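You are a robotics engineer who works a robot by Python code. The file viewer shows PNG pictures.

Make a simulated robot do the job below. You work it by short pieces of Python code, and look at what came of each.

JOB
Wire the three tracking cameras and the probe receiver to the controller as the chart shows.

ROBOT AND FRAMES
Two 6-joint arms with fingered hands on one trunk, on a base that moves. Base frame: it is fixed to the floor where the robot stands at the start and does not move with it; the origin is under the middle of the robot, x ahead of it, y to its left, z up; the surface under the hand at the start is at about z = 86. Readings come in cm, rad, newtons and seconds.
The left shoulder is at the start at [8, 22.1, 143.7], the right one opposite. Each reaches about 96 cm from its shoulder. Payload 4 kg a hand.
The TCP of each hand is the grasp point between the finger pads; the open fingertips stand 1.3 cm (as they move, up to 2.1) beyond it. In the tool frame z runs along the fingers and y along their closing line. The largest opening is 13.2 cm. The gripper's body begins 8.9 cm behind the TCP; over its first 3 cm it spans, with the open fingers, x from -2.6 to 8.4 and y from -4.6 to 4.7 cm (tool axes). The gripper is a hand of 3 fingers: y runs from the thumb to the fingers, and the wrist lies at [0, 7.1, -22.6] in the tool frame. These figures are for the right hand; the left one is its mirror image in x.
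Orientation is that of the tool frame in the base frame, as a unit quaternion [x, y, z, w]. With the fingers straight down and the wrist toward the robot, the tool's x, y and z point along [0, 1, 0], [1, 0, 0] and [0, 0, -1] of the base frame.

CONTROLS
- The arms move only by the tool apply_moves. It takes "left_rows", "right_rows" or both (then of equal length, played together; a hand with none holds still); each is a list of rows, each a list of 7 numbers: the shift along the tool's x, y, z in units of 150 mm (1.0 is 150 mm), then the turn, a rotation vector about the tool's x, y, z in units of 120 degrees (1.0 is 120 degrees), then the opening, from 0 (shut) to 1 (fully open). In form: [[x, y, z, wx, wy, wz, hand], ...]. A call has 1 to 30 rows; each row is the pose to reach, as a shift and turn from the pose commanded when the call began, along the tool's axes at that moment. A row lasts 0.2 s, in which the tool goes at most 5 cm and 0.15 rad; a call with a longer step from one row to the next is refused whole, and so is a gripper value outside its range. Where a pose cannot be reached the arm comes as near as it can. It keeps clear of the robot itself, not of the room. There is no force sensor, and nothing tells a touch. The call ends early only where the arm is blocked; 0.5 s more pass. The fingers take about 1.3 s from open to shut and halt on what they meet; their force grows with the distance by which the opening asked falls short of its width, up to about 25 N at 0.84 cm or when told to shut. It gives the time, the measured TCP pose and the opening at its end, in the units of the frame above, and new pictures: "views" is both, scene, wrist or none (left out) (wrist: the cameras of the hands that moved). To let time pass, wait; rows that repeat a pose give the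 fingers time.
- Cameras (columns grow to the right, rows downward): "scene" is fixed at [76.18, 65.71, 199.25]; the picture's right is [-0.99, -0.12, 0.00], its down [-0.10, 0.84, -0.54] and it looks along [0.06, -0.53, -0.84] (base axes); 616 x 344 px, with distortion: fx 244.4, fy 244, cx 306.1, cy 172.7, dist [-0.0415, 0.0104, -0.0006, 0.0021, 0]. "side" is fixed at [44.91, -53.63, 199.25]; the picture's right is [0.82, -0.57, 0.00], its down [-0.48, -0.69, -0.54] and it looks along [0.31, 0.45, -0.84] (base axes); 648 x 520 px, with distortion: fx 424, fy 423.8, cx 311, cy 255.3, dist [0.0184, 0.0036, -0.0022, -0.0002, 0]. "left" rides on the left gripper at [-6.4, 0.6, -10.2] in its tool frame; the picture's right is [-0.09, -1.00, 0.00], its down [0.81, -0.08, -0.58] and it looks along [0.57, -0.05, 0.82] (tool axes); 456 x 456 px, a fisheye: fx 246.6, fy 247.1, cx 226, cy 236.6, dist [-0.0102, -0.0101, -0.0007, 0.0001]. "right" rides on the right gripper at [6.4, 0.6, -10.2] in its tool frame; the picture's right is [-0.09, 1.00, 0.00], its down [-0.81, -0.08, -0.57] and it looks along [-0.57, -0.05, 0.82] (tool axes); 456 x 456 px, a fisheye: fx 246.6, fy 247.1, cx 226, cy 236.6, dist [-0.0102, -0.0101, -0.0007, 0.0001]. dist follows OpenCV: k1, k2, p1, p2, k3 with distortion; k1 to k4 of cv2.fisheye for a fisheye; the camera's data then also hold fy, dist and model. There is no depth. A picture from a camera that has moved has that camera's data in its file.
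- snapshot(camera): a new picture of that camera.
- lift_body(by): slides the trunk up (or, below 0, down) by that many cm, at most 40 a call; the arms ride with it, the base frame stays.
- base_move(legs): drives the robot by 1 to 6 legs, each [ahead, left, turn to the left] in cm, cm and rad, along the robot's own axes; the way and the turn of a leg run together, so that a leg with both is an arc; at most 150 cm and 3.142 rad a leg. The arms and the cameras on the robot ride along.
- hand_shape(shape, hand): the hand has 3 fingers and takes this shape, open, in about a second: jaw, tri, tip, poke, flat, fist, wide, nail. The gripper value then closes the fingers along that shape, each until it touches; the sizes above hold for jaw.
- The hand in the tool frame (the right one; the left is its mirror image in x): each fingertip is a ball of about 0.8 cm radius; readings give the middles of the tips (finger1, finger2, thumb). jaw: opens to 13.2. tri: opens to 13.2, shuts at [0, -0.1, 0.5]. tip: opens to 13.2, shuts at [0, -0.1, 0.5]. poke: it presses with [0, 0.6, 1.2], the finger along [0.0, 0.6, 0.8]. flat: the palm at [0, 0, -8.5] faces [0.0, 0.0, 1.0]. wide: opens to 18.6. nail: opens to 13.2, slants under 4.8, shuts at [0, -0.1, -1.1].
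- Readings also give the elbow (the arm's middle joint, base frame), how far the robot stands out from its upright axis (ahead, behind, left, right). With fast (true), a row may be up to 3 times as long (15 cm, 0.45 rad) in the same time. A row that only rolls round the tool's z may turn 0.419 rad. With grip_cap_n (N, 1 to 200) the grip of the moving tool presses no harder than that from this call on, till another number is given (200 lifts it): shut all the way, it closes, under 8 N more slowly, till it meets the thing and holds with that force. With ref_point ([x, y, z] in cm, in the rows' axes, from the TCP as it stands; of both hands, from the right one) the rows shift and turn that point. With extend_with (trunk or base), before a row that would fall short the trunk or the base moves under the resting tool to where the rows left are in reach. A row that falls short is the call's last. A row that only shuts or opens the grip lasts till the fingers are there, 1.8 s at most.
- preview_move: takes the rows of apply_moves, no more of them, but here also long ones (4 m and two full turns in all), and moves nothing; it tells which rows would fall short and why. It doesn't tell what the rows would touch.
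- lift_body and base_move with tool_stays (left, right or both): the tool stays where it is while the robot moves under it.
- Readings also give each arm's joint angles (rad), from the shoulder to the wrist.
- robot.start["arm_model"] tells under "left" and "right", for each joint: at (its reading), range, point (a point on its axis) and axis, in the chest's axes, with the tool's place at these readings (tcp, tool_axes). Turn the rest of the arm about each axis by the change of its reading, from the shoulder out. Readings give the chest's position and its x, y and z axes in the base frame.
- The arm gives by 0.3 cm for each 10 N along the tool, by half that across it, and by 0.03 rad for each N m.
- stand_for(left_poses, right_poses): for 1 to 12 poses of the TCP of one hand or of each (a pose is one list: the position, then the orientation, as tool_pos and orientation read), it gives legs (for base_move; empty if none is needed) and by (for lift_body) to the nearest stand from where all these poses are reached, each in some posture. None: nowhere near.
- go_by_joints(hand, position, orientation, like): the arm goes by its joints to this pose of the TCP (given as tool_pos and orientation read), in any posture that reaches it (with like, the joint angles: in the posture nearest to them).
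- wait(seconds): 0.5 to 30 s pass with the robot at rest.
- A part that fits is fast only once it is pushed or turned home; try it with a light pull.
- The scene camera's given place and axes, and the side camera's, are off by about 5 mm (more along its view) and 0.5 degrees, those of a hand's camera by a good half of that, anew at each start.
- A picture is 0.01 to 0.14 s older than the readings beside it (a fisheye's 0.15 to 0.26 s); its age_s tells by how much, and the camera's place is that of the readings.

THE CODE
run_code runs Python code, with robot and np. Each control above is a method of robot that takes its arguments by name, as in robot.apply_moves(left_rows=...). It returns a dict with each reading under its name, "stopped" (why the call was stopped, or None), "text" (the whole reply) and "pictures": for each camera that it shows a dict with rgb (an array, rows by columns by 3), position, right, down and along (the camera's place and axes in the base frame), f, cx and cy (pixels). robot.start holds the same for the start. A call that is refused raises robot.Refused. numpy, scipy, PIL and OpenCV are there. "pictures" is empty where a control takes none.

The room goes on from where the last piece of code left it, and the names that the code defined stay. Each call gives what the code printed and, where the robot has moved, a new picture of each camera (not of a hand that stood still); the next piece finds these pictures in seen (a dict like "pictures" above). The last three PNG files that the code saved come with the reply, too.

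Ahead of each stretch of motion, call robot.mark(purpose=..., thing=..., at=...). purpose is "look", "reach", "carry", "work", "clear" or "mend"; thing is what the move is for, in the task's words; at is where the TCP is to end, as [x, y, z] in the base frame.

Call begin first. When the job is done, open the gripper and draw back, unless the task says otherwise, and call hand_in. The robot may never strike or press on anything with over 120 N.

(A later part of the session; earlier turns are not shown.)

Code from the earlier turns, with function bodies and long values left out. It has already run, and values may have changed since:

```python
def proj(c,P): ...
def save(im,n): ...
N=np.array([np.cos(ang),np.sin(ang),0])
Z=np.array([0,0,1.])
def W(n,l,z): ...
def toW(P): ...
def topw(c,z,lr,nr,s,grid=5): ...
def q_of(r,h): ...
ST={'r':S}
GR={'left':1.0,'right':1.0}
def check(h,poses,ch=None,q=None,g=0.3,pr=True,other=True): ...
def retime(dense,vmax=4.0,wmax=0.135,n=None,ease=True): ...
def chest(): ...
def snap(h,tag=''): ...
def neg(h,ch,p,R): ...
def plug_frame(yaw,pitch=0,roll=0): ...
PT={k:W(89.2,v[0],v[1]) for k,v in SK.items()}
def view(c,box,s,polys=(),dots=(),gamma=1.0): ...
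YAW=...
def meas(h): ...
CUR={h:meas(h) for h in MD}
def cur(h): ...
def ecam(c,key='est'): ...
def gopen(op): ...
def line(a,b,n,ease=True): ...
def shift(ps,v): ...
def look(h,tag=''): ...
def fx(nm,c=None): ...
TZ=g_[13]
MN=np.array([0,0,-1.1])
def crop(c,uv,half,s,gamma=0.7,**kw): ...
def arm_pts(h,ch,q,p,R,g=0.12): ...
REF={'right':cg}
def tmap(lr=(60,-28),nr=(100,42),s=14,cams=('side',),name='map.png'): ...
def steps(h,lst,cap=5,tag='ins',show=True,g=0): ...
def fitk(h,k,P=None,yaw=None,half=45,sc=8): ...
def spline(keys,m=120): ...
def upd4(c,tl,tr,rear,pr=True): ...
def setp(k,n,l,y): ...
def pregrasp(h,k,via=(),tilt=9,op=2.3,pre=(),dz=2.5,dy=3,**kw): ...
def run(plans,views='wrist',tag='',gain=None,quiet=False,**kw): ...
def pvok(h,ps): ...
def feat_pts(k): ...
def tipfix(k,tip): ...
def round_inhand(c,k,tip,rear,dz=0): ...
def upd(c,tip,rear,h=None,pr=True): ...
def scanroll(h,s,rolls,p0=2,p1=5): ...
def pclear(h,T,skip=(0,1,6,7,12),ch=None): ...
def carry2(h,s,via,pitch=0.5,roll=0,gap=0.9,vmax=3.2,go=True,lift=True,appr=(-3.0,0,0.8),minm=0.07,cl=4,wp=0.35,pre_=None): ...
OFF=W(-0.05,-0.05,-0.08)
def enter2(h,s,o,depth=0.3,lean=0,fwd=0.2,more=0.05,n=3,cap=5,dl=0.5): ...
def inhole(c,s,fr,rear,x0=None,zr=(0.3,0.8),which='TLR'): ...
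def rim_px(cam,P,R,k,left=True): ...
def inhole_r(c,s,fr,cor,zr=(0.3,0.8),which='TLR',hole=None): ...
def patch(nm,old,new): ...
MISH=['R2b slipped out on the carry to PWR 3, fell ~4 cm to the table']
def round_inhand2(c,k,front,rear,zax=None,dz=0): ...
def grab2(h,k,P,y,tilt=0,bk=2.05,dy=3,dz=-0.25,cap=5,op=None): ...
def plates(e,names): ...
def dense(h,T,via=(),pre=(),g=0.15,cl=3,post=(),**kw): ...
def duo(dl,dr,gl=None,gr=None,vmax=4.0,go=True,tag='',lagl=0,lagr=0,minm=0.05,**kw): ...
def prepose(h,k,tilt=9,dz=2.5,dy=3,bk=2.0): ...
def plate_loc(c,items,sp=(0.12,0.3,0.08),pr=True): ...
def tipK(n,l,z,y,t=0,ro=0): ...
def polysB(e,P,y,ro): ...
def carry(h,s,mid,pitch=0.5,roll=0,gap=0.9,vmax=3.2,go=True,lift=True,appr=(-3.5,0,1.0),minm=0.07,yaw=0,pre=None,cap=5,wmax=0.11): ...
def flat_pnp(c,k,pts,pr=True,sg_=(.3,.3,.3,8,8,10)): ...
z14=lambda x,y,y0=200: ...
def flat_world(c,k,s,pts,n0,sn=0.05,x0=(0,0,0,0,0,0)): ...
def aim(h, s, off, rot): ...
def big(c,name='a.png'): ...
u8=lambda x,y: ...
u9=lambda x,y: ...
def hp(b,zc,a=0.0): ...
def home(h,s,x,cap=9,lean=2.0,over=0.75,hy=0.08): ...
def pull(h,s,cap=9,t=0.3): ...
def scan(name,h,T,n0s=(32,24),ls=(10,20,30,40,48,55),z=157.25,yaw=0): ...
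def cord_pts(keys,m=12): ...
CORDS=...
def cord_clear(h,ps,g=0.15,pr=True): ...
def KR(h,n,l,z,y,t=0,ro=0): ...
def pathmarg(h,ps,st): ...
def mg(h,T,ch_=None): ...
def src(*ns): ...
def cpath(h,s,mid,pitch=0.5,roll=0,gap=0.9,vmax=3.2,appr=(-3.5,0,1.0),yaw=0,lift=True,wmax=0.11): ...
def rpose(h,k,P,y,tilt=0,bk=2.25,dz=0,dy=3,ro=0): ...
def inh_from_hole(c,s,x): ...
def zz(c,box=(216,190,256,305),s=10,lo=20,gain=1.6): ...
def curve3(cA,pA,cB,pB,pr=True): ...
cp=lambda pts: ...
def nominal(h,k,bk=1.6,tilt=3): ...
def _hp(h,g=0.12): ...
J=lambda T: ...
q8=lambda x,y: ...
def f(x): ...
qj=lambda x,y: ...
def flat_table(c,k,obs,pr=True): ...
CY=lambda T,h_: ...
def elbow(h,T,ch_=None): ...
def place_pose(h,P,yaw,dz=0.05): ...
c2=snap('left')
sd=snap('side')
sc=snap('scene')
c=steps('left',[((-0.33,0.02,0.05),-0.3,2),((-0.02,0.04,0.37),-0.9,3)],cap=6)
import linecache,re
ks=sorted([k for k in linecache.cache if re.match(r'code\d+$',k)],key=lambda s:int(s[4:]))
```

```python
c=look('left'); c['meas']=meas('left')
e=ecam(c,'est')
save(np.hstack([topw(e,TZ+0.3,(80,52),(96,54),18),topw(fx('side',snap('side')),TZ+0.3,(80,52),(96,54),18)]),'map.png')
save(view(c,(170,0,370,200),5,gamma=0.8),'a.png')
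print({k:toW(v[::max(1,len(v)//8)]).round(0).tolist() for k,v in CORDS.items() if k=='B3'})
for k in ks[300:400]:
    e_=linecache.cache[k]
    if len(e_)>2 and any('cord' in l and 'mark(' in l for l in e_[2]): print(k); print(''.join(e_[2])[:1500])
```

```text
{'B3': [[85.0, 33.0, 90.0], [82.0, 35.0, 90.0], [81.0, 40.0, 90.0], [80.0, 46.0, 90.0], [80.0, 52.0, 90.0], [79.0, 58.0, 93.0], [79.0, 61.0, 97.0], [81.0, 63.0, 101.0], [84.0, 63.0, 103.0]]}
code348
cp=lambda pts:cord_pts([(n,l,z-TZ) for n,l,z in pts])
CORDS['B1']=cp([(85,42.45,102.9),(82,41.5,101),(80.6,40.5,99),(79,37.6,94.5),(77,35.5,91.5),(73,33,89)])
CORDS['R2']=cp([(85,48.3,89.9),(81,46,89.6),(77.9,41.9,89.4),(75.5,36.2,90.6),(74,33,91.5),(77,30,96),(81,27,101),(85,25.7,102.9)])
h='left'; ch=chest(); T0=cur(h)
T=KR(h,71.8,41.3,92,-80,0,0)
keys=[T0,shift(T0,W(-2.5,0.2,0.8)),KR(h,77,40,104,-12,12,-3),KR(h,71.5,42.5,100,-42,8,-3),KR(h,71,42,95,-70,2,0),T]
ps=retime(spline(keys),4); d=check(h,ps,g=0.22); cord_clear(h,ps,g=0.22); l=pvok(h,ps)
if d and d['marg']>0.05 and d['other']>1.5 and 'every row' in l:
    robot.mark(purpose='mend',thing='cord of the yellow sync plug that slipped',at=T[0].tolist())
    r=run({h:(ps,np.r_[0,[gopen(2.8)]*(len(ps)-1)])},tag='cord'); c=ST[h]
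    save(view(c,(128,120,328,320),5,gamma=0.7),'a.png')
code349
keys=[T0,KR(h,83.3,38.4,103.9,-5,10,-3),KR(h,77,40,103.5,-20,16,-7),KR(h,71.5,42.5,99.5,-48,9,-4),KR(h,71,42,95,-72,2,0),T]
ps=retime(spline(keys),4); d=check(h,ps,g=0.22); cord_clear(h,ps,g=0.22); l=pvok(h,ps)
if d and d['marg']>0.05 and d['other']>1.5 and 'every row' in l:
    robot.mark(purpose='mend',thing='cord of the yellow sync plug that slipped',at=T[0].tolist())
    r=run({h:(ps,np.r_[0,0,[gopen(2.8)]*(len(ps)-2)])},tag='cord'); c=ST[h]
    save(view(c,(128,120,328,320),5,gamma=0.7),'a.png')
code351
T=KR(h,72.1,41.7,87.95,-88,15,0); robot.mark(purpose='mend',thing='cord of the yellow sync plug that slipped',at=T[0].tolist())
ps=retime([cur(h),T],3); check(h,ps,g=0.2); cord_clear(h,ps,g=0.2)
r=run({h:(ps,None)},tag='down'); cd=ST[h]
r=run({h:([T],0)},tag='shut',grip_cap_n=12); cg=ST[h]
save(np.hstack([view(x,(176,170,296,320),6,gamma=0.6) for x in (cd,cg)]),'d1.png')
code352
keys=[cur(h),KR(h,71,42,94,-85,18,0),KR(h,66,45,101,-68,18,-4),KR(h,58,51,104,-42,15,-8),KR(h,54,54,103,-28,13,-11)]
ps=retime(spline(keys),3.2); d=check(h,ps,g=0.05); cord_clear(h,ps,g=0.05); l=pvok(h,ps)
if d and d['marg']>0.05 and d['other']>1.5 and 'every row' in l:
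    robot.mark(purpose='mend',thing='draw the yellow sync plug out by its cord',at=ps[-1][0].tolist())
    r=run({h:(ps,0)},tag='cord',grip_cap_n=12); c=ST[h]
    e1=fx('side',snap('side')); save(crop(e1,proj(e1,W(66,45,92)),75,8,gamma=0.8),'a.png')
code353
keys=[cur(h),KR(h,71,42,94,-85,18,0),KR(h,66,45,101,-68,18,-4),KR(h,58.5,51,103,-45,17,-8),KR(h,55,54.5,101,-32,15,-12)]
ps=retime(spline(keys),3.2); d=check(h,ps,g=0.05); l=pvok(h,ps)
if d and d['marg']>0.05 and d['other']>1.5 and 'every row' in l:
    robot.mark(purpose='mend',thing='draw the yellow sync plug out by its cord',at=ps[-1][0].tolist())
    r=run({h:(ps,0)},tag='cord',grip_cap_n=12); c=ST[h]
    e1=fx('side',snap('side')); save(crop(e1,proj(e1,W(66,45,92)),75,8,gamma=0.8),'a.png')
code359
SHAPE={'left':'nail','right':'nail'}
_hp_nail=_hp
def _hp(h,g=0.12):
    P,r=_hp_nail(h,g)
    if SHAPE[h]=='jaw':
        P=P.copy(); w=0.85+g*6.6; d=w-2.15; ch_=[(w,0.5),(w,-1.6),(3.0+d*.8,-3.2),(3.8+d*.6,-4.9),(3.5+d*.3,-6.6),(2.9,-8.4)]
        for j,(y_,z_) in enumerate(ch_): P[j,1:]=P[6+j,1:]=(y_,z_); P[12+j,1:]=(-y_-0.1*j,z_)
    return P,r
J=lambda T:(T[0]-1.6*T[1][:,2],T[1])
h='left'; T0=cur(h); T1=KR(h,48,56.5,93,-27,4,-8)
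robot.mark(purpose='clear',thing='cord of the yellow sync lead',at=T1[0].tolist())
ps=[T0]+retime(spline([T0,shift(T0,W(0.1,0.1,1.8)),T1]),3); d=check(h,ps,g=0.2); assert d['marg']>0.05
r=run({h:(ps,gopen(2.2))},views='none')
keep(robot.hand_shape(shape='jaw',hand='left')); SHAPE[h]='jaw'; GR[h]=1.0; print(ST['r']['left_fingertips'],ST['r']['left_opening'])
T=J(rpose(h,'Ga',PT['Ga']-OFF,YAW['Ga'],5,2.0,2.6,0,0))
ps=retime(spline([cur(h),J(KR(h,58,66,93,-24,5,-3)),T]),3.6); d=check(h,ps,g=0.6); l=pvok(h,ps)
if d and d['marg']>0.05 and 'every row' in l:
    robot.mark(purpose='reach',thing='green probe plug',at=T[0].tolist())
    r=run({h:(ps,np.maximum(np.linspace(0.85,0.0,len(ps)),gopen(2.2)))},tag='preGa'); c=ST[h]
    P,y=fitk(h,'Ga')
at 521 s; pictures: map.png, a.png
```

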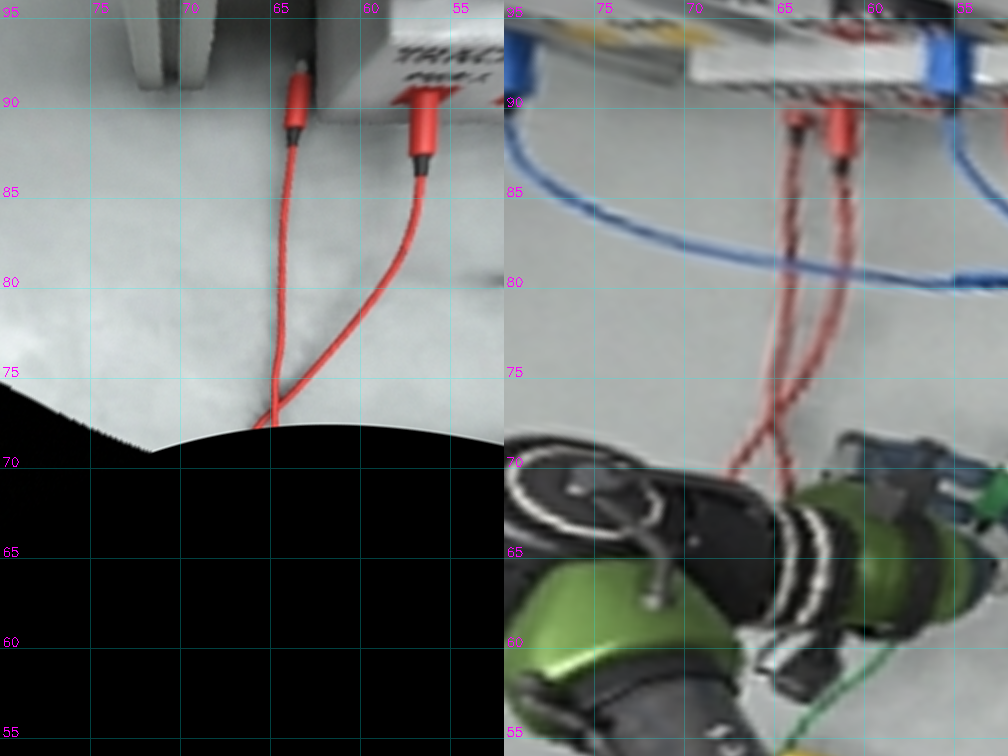

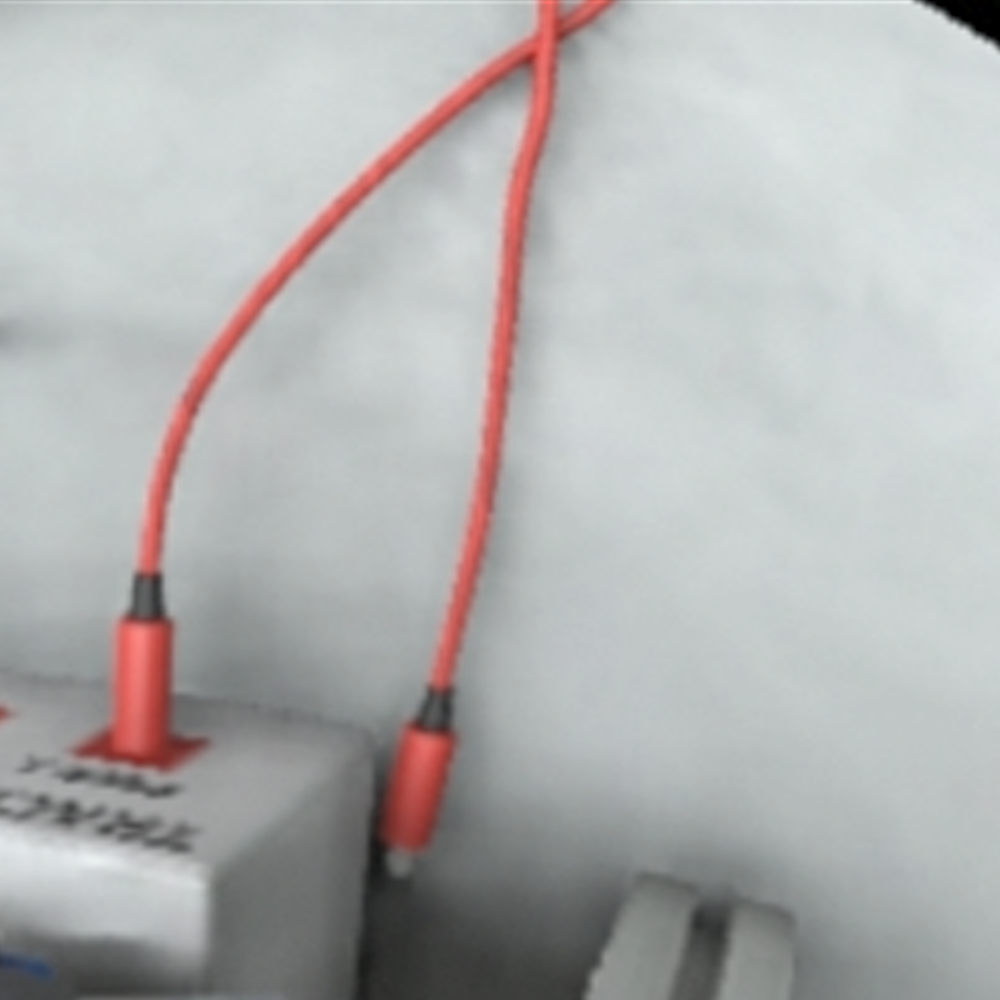

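```python
h='left'; T0=cur(h)
def oth(h,T,g=0.15):
    ch=chest(); q=neg(h,ch,*T)
    if q is None: return None
    o='left' if h=='right' else 'right'; oP,orr=arm_pts(o,ch,q_of(ST['r'],o),*cur(o),GR[o]); P,r=arm_pts(h,ch,q,*T,g)
    C=CORDS['B3']; 
    return round(float(mg(h,T)),2),round(float((np.linalg.norm(P[:,None]-oP[None],axis=2)-r[:,None]-orr[None]).min()),1),round(float((np.linalg.norm(P[:,None]-C[None],axis=2)-r[:,None]-0.2).min()),1)
for n,l in[(69.5,64.4),(78,64.4),(60,76),(66,72),(77,68)]:
    for y in(0,-15,-30):
        print(n,l,y,[oth(h,KR(h,n,l,86.5,y,t,ro)) for t,ro in((2,0),(2,-6),(6,-6))])
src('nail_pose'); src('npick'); print(MN)
```

```text
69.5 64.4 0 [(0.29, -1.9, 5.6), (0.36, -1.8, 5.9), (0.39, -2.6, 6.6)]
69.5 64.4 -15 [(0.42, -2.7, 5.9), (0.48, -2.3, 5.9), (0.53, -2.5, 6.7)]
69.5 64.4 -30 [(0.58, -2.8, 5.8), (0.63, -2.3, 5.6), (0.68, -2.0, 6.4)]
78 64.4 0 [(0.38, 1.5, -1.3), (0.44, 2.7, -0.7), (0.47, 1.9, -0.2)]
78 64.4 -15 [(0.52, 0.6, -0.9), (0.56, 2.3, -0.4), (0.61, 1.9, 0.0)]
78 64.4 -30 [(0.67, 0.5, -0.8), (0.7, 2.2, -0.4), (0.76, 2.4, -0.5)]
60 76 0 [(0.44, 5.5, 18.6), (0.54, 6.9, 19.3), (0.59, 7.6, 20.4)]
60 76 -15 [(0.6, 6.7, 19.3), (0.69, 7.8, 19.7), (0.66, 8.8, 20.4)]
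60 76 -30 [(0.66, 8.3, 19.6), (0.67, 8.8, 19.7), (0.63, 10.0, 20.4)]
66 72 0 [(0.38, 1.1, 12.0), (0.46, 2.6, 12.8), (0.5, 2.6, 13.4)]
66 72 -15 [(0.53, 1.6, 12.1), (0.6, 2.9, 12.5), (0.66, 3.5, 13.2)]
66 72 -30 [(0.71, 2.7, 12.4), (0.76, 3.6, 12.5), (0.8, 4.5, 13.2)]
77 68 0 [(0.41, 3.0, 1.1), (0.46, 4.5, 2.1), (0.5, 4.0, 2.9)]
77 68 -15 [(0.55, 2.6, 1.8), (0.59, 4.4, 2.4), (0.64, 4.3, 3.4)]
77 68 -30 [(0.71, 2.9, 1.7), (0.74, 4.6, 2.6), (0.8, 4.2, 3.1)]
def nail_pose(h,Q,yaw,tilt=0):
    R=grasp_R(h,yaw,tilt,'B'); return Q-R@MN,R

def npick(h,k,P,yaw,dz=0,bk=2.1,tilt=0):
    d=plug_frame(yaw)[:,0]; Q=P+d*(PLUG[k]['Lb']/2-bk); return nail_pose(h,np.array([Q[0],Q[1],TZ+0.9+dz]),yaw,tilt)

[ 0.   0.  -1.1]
at 521 s; pictures: none, as the robot has not moved
```

```python
h='left'; T0=cur(h)
T=KR(h,77.5,64.7,89.3,0,3,-6)
keys=[T0,shift(T0,W(-3,0.6,0.2)),KR(h,79,68.5,99,0,6,-16),KR(h,77.3,66,92.5,0,4,-9),T]
ps=retime(spline(keys),3.6); d=check(h,ps,g=0.1); cord_clear(h,ps,g=0.1); l=pvok(h,ps)
if d and d['marg']>0.05 and d['other']>1.5 and 'every row' in l:
    robot.mark(purpose='mend',thing='cord of the red power plug that slipped',at=T[0].tolist())
    r=run({h:(ps,np.r_[0,[gopen(1.4)]*(len(ps)-1)])},tag='cord',grip_cap_n=12); c=ST[h]
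    e=ecam(c,'est'); save(np.hstack([topw(e,TZ+0.2,(71,58),(88,68),40,grid=2),view(c,(166,130,296,330),4,gamma=0.7)]),'a.png')
```

```text
left {'n': 9, 'marg': np.float64(0.22), 'at': 1, 'jstep': np.float64(0.12), 'clear': (0.6, 6, 3), 'cat': 0, 'other': np.float64(2.6), 'qend': [-0.44, 0.07, 1.35, -0.55, -1.65, -1.09]}
{'B1': (15.0, 8, 35), 'B2': (20.7, 8, 3), 'B3': (-0.4, 6, 3), 'R2': (12.7, 8, 3)} of 9
preview: every row is in reach
left W [77.5  64.56 88.2 ] err [-0.06 -0.02 -0.  ] [ 0.1 -0.1  0.1] open 1.58  t 523.4
at 523 s; pictures: scene, left, side, a.png
```

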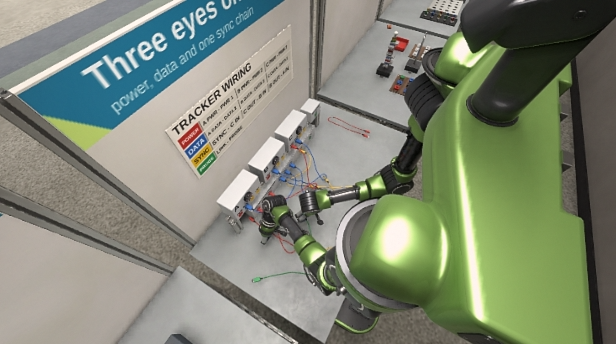

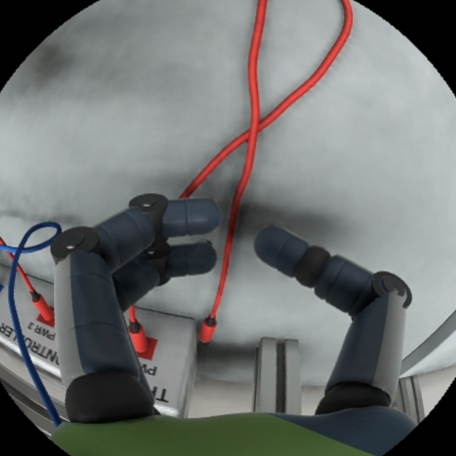

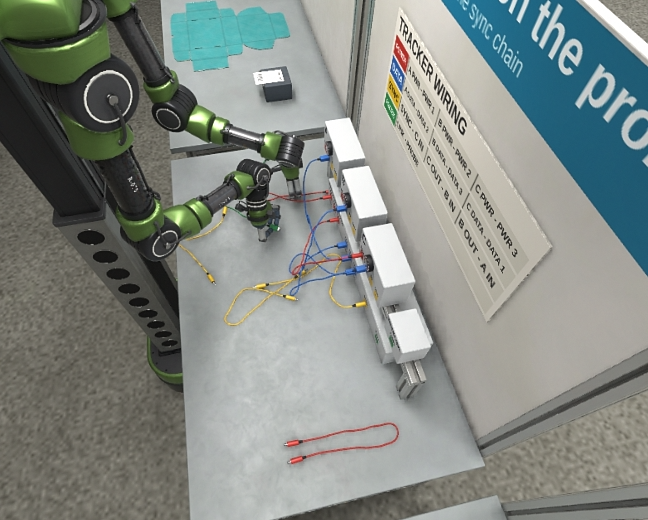

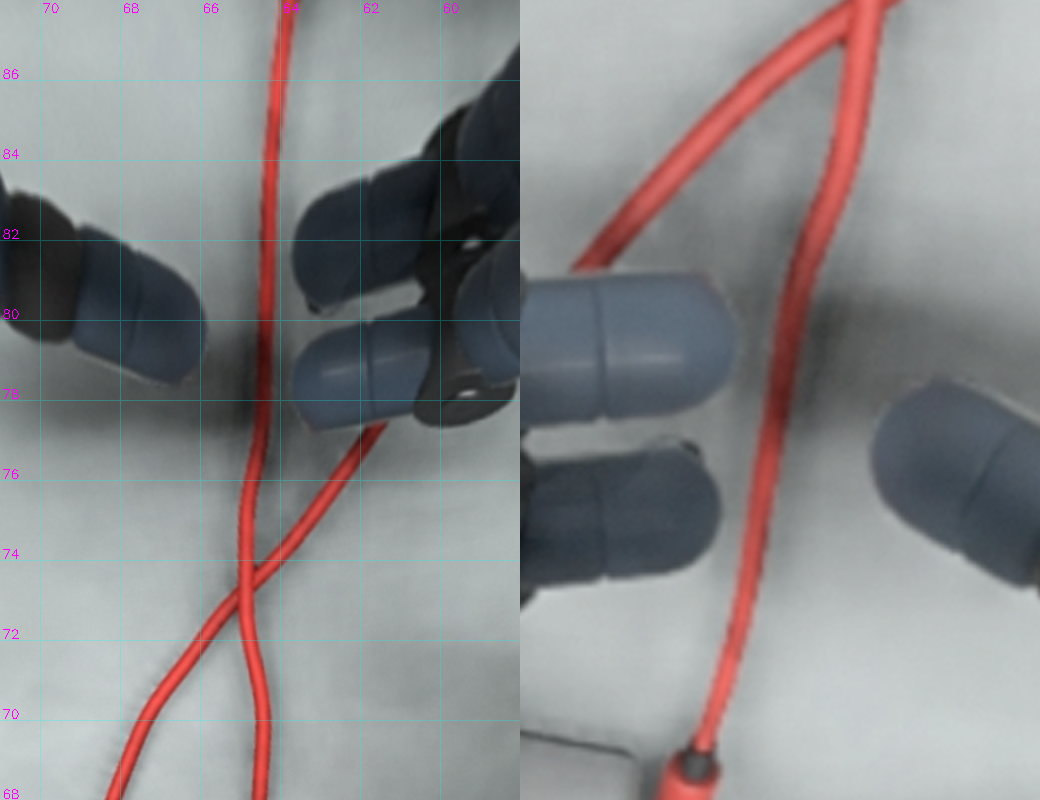

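```python
h='left'
T=KR(h,78.4,64.55,TZ+0.9-0.25,0,2,-5); robot.mark(purpose='mend',thing='cord of the red power plug that slipped',at=T[0].tolist())
ps=retime([cur(h),T],1.5); check(h,ps,g=0.1); cord_clear(h,ps,g=0.1)
r=run({h:(ps,gopen(1.0))},tag='down'); cd=ST[h]
r=run({h:([T],0)},tag='shut',grip_cap_n=10); cg=ST[h]
save(np.hstack([view(x,(176,170,296,320),6,gamma=0.6) for x in (cd,cg)]),'d1.png')
```

```text
left {'n': 4, 'marg': np.float64(0.37), 'at': 0, 'jstep': np.float64(0.05), 'clear': (-0.3, 8, 12), 'cat': 3, 'other': np.float64(2.6), 'qend': [-0.44, 0.14, 1.18, -0.56, -1.58, -1.05]}
{'B1': (13.3, 3, 35), 'B2': (19.9, 3, 3), 'B3': (-1.1, 3, 19), 'R2': (11.7, 3, 3)} of 4
left W [78.37 64.49 85.81] err [-0.06  0.04  0.11] [ 0.  -0.2  0.2] open 1.14  t 524.7
left W [78.51 64.49 85.84] err [0.07 0.04 0.15] [ 0.1 -0.1  0.1] open 0.0 [[-1.2, 0.49, -1.02], [1.21, 0.43, -1.02], [-0.02, -0.68, -1.18]] t 526.0
at 526 s; pictures: scene, left, side, d1.png
```

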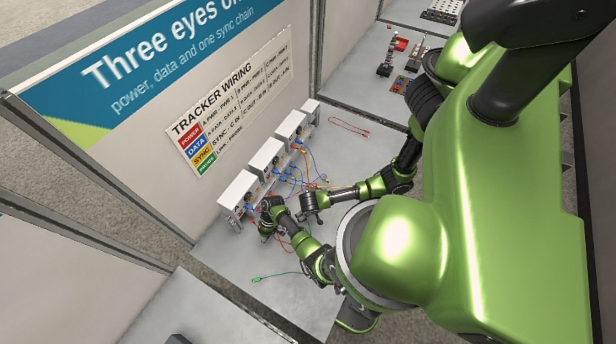

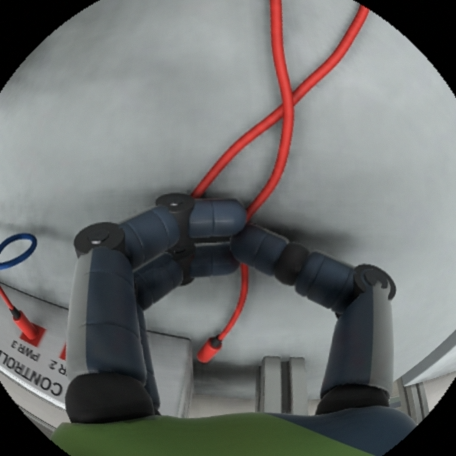

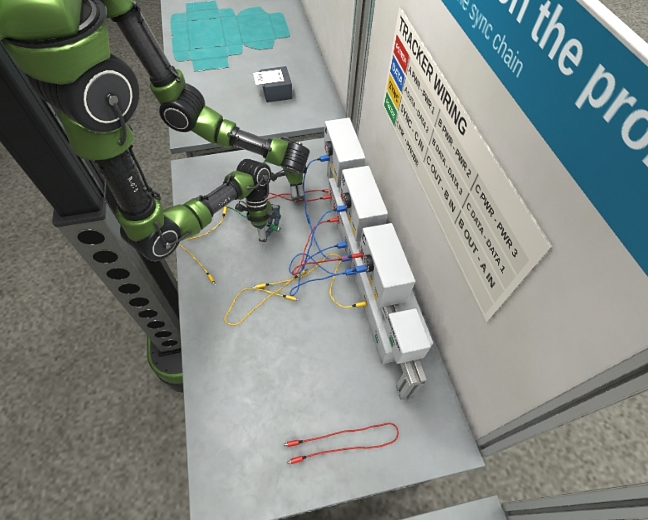

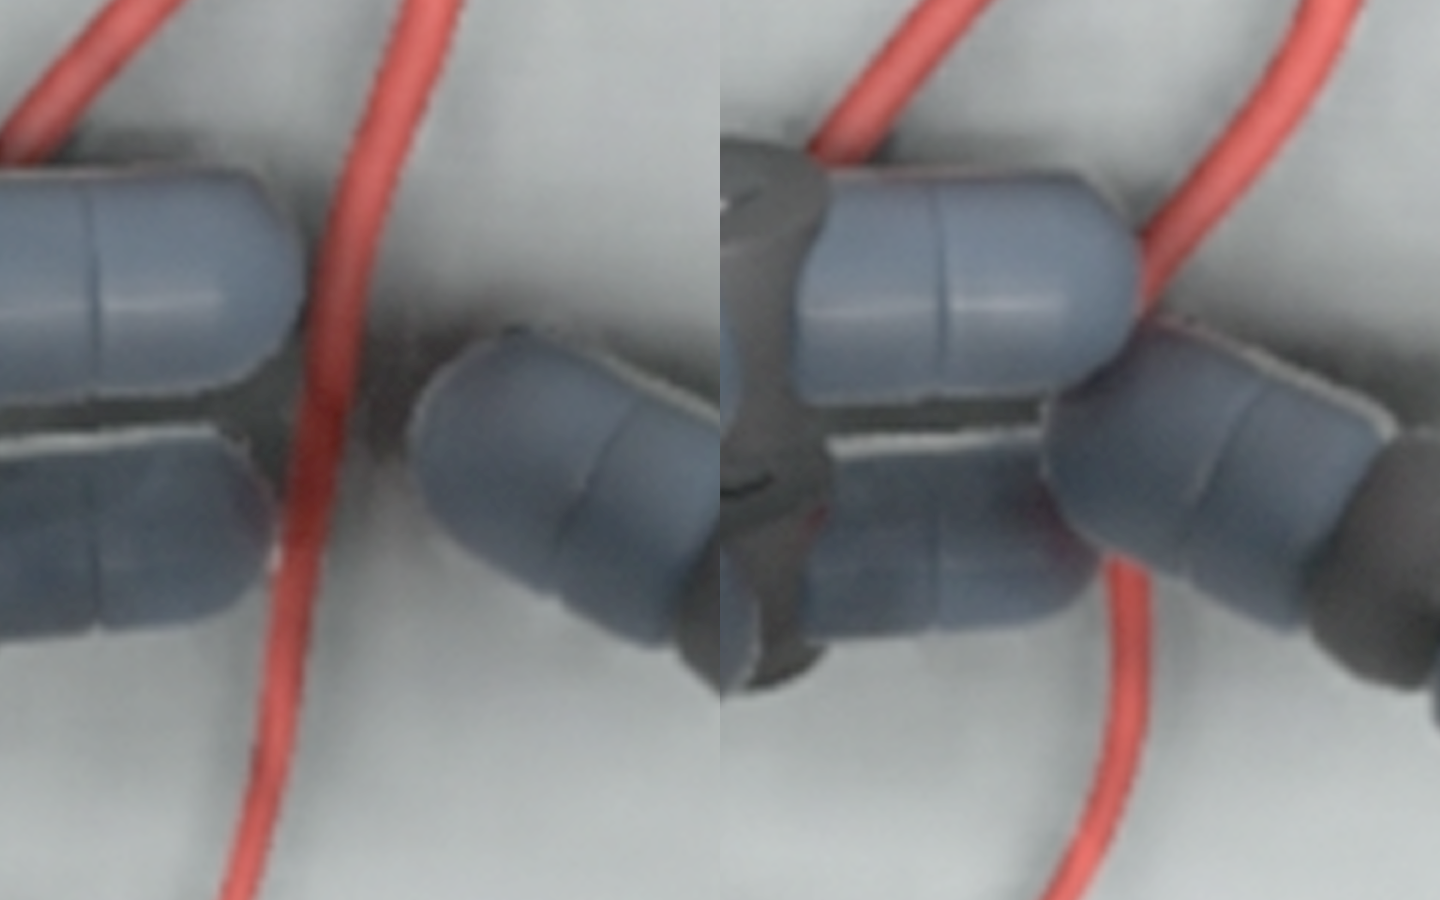

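```python
h='left'; T0=cur(h)
keys=[T0,KR(h,77.6,65.0,87.9,-2,3,-6),KR(h,73,68.5,88.6,-14,4,-7),KR(h,66.5,73.5,88.5,-24,4,-7)]
ps=retime(spline(keys),2.4); d=check(h,ps,g=0.05); l=pvok(h,ps)
if d and d['marg']>0.05 and d['other']>1.5 and 'every row' in l:
    robot.mark(purpose='mend',thing='draw the red power plug out by its cord',at=ps[-1][0].tolist())
    r=run({h:(ps,0)},tag='cord',grip_cap_n=10); c=ST[h]
    e=ecam(c,'est'); save(np.hstack([topw(e,TZ+0.3,(82,54),(92,56),18),topw(fx('side',snap('side')),TZ+0.3,(82,54),(92,56),18)]),'map.png')
```

```text
left {'n': 9, 'marg': np.float64(0.42), 'at': 0, 'jstep': np.float64(0.11), 'clear': (0.3, 8, 12), 'cat': 0, 'other': np.float64(1.9), 'qend': [-0.29, -0.34, 1.72, -0.59, -1.29, -1.53]}
preview: every row is in reach
left W [66.47 73.47 87.44] err [-0.04  0.12  0.03] [-0.1  0.2  0.1] open 0.0 [[-1.2, 0.49, -1.02], [1.21, 0.43, -1.02], [-0.01, -0.55, -1.34]] t 528.6
at 529 s; pictures: scene, left, side, map.png
```

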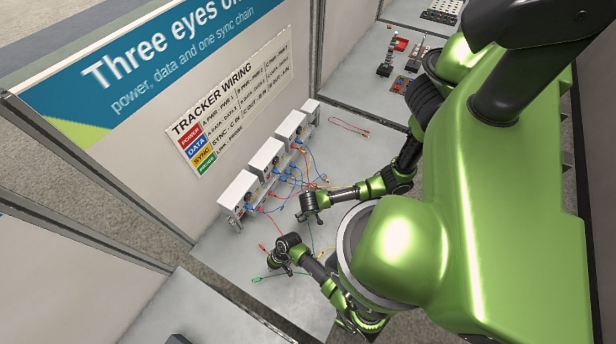

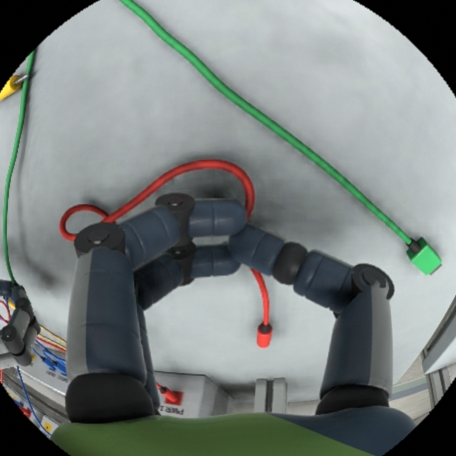

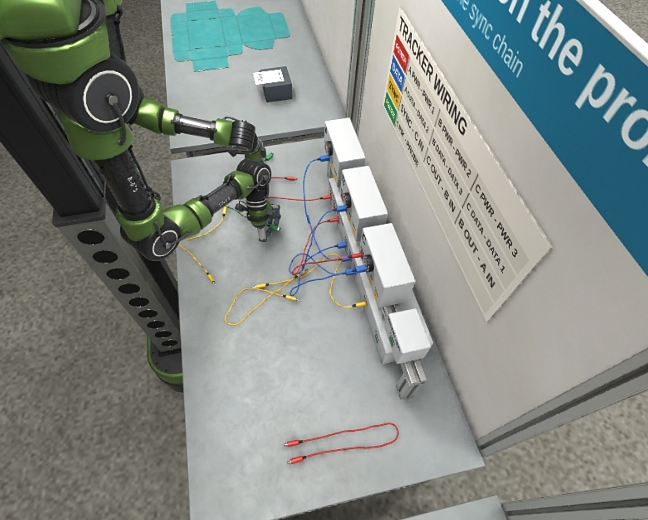

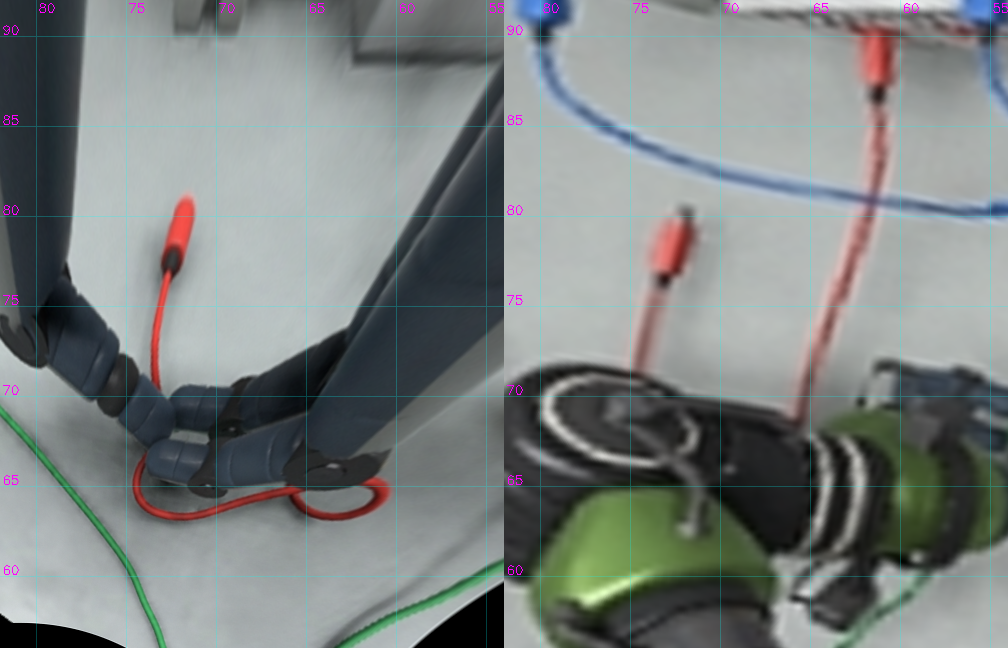

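```python
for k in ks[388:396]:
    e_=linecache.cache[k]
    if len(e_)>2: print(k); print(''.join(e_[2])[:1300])
h='left'; setp('R1a',78.5,72.5,-15); T0=cur(h)
T=rpose(h,'R1a',PT['R1a']-OFF,YAW['R1a'],6,1.88,2.0,0.5,-3)
ps=[T0]+retime(spline([T0,shift(T0,W(1.5,0,1.4)),T]),3.0); d=check(h,ps,g=0.15); l=pvok(h,ps)
if d and d['marg']>0.05 and d['other']>1.5 and 'every row' in l:
    robot.mark(purpose='mend',thing='red power plug that slipped',at=T[0].tolist())
    r=run({h:([T0],gopen(1.9))},views='none'); CUR[h]=T0
    r=run({h:(ps[1:],None)},tag='preR1a',grip_cap_n=6); c=ST[h]
    P,y=fitk(h,'R1a')
```

```text
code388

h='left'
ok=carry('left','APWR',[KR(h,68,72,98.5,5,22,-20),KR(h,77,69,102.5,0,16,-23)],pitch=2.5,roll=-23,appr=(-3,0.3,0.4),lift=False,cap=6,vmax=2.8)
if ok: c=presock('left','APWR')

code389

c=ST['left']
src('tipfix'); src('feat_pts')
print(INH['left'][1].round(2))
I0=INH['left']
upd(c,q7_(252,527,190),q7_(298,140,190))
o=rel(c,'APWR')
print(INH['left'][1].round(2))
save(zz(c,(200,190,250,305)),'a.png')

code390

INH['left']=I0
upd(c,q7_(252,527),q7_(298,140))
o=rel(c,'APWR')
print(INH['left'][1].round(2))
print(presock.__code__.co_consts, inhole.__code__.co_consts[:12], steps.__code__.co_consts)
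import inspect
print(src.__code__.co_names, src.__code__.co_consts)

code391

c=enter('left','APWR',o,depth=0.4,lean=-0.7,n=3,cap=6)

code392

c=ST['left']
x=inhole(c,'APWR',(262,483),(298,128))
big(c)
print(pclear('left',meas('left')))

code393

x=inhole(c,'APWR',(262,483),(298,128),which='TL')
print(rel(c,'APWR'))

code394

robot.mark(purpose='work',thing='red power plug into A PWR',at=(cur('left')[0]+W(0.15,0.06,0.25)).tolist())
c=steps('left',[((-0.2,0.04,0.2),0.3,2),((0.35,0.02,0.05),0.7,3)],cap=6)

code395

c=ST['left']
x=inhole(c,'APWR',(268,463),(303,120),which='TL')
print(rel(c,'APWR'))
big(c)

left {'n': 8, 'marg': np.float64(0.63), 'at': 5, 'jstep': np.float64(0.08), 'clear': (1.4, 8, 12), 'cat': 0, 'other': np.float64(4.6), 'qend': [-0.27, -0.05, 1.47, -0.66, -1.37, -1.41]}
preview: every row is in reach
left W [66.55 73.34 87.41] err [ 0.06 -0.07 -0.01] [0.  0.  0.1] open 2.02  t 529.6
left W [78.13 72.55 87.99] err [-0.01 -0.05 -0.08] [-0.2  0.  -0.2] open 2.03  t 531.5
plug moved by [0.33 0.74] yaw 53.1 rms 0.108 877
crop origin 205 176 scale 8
at 532 s; pictures: scene, left, side, d1.png
```

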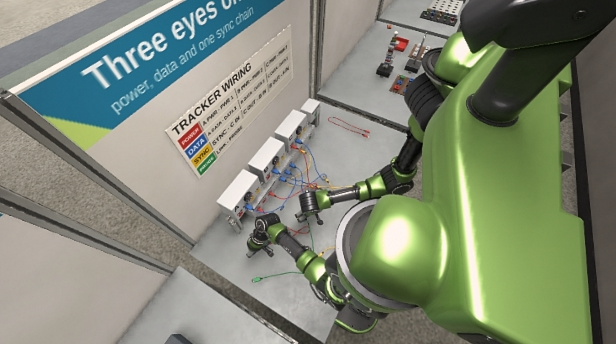

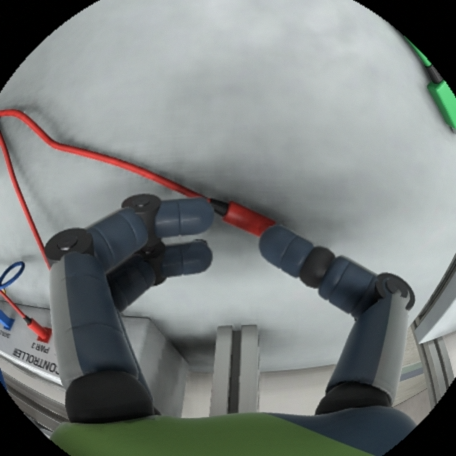

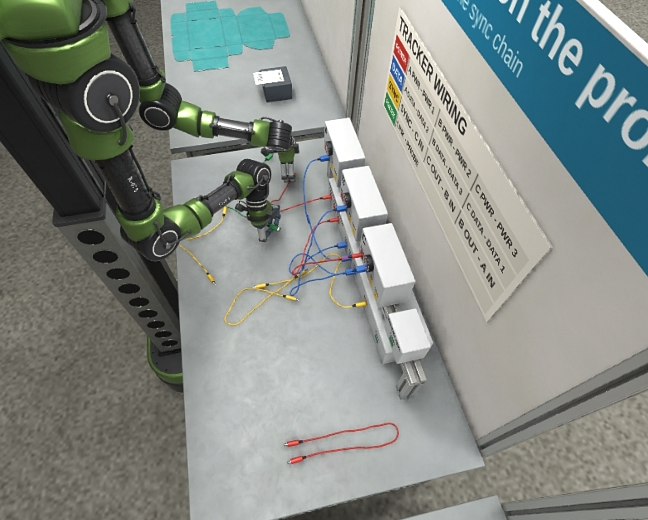

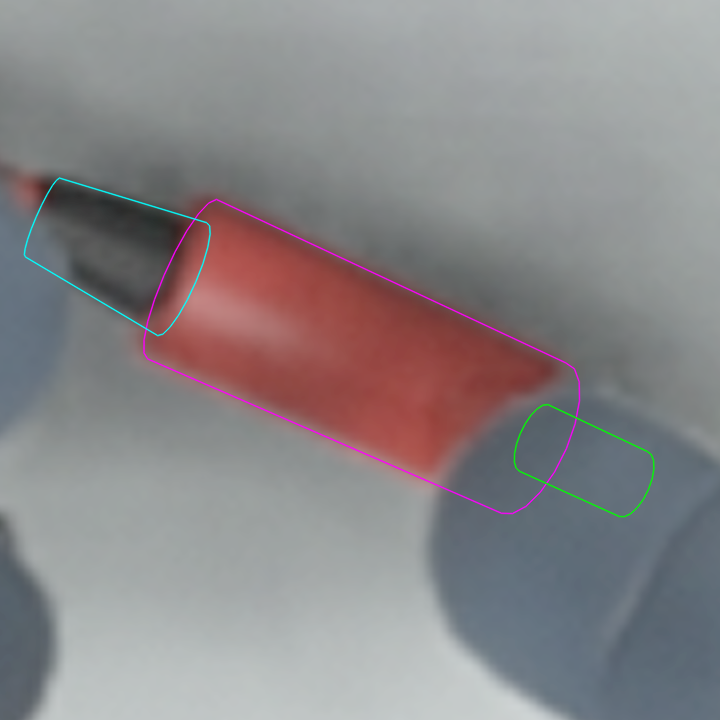

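```python
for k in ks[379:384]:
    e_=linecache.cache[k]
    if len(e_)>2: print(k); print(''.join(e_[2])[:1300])
print(toW(P).round(2),y)
for yy in(53,48,43,35):
    print(yy,[(oth(h,T_),pclear(h,T_)) for T_ in [rpose(h,'R1a',P,yy,6,1.88,-0.34,0.5,ro) for ro in(0,-5,-9)]])
```

```text
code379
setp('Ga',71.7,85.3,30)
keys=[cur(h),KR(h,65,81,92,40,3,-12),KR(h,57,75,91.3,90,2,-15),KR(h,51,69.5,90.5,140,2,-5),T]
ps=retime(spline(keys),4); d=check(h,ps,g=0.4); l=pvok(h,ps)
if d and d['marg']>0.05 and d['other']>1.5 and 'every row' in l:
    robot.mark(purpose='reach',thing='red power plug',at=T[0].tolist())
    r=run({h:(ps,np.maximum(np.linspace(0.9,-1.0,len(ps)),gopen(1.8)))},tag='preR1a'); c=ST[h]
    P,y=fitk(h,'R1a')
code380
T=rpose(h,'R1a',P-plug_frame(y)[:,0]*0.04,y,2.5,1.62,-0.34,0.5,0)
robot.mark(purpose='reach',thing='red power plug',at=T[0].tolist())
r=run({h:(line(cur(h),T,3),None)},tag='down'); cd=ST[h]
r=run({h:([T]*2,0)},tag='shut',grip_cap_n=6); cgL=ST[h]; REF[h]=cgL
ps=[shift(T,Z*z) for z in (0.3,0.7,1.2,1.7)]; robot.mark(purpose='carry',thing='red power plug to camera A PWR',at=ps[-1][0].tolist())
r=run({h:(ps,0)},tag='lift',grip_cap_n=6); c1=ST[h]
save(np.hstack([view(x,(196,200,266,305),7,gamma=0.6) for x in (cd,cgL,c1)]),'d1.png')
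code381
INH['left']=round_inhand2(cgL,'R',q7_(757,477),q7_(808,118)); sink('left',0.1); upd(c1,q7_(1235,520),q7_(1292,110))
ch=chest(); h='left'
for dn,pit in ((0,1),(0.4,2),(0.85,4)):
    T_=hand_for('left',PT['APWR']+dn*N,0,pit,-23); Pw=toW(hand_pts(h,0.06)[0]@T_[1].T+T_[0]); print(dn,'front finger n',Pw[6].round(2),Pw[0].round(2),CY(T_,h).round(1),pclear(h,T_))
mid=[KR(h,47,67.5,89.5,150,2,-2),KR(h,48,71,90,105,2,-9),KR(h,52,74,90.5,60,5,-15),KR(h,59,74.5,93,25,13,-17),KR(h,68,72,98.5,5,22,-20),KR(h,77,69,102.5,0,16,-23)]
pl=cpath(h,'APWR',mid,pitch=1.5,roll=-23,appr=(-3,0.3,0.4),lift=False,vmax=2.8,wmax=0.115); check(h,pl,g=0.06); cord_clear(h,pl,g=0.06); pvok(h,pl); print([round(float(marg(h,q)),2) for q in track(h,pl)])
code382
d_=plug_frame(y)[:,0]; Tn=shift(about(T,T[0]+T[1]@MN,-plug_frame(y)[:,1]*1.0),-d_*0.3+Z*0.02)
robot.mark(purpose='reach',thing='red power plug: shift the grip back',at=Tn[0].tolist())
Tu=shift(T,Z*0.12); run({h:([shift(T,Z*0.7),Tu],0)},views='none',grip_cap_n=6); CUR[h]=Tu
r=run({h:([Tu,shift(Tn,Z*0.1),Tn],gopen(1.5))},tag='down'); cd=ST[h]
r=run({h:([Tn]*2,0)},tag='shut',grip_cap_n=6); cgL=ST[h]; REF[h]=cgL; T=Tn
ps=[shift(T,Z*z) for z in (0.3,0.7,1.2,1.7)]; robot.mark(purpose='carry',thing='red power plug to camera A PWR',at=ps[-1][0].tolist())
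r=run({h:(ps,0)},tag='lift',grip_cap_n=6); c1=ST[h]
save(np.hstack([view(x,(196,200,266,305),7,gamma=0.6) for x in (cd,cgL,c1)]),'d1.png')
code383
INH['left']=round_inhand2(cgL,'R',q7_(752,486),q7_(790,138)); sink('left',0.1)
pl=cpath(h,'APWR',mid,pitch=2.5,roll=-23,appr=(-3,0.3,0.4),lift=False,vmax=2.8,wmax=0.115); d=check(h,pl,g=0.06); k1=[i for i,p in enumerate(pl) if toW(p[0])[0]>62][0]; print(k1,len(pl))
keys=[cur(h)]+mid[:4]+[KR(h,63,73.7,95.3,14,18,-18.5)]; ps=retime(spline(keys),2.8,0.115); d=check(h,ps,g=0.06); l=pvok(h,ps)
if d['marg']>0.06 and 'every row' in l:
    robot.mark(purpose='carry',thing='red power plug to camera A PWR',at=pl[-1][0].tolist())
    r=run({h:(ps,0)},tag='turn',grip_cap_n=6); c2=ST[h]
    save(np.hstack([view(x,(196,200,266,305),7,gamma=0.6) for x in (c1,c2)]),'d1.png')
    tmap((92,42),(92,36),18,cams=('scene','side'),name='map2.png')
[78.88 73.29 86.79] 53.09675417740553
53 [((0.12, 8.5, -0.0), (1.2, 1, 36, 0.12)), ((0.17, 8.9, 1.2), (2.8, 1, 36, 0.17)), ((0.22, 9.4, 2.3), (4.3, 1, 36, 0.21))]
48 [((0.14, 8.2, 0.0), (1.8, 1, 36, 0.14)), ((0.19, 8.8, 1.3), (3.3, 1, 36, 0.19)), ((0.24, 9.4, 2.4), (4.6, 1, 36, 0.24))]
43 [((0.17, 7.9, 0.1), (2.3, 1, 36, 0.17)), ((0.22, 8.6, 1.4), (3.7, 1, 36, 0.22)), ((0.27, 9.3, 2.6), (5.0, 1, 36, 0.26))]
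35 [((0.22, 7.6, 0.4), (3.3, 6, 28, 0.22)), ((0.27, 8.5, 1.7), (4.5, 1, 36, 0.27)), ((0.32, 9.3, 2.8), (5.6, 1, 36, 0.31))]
at 532 s; pictures: none, as the robot has not moved
```

```python
h='left'; PT['R1a']=P+OFF; YAW['R1a']=y
T=rpose(h,'R1a',P,y,6,1.92,1.3,0.5,-4)
ps=retime([cur(h),T],3.0,0.14); d=check(h,ps,g=0.15); l=pvok(h,ps)
if d and d['marg']>0.05 and d['other']>1.5 and 'every row' in l:
    robot.mark(purpose='mend',thing='red power plug that slipped',at=T[0].tolist())
    r=run({h:(ps,None)},tag='preR1a',grip_cap_n=6); c=ST[h]
    P,y=fitk(h,'R1a')
```

```text
left {'n': 11, 'marg': np.float64(0.1), 'at': 10, 'jstep': np.float64(0.11), 'clear': (1.4, 8, 12), 'cat': 9, 'other': np.float64(6.8), 'qend': [-0.22, 0.16, 1.21, -0.35, -1.9, -0.42]}
preview: every row is in reach
left W [78.66 72.76 87.24] err [-0.01 -0.12 -0.14] [ 0.2  0.  -0.2] open 2.03  t 534.1
plug moved by [-0.11 -0.09] yaw 54.4 rms 0.212 1134
crop origin 191 179 scale 8
at 534 s; pictures: scene, left, side, d1.png
```

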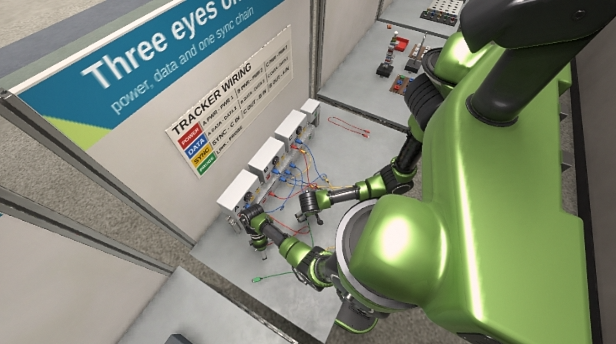

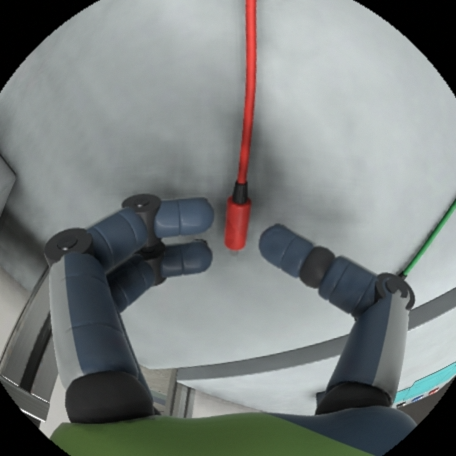

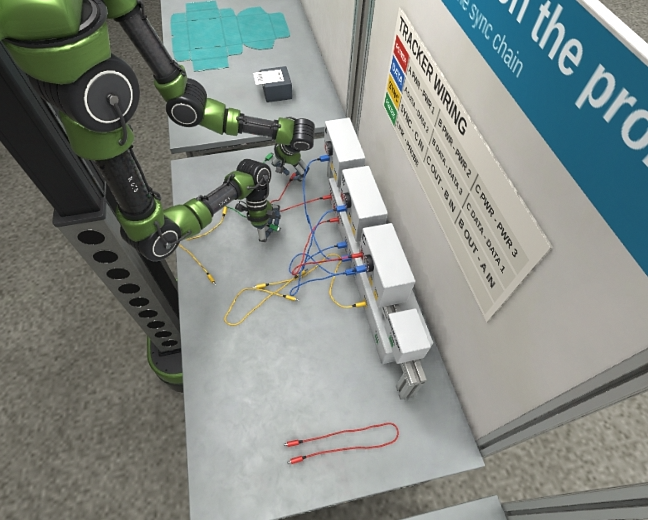

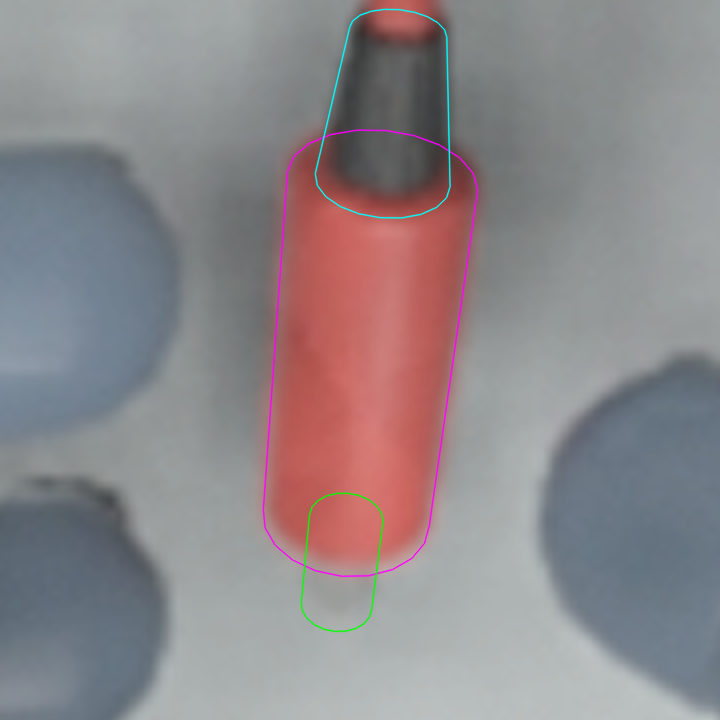

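```python
h='left'
T=rpose(h,'R1a',P-plug_frame(y)[:,0]*0.04,y,6,1.9,-0.34,0.5,-3)
robot.mark(purpose='mend',thing='red power plug that slipped',at=T[0].tolist())
r=run({h:(line(cur(h),T,3),gopen(1.65))},tag='down'); cd=ST[h]
r=run({h:([T]*2,0)},tag='shut',grip_cap_n=6); cgL=ST[h]; REF[h]=cgL
ps=[shift(T,Z*z) for z in (0.3,0.7,1.2,1.7)]; robot.mark(purpose='carry',thing='red power plug to camera A PWR',at=ps[-1][0].tolist())
r=run({h:(ps,0)},tag='lift',grip_cap_n=6); c1=ST[h]
save(np.hstack([view(x,(196,200,266,305),7,gamma=0.6) for x in (cd,cgL,c1)]),'d1.png')
```

```text
left W [78.67 72.67 85.95] err [ 0.13 -0.12  0.21] [ 0.2 -0.3 -0.2] open 1.78  t 535.2
left W [78.57 72.65 85.8 ] err [ 0.03 -0.14  0.07] [ 0.2 -0.3 -0.2] open 0.85 [[-1.19, 1.15, -1.06], [1.21, 1.13, -1.06], [0.01, -1.19, -1.33]] t 536.4
left W [78.55 72.71 87.4 ] err [ 0.01 -0.08 -0.03] [ 0.1 -0.2  0.1] open 0.7 [[-1.19, 1.15, -1.06], [1.21, 1.13, -1.06], [0.02, -1.18, -1.35]] t 537.7
at 538 s; pictures: scene, left, side, d1.png
```

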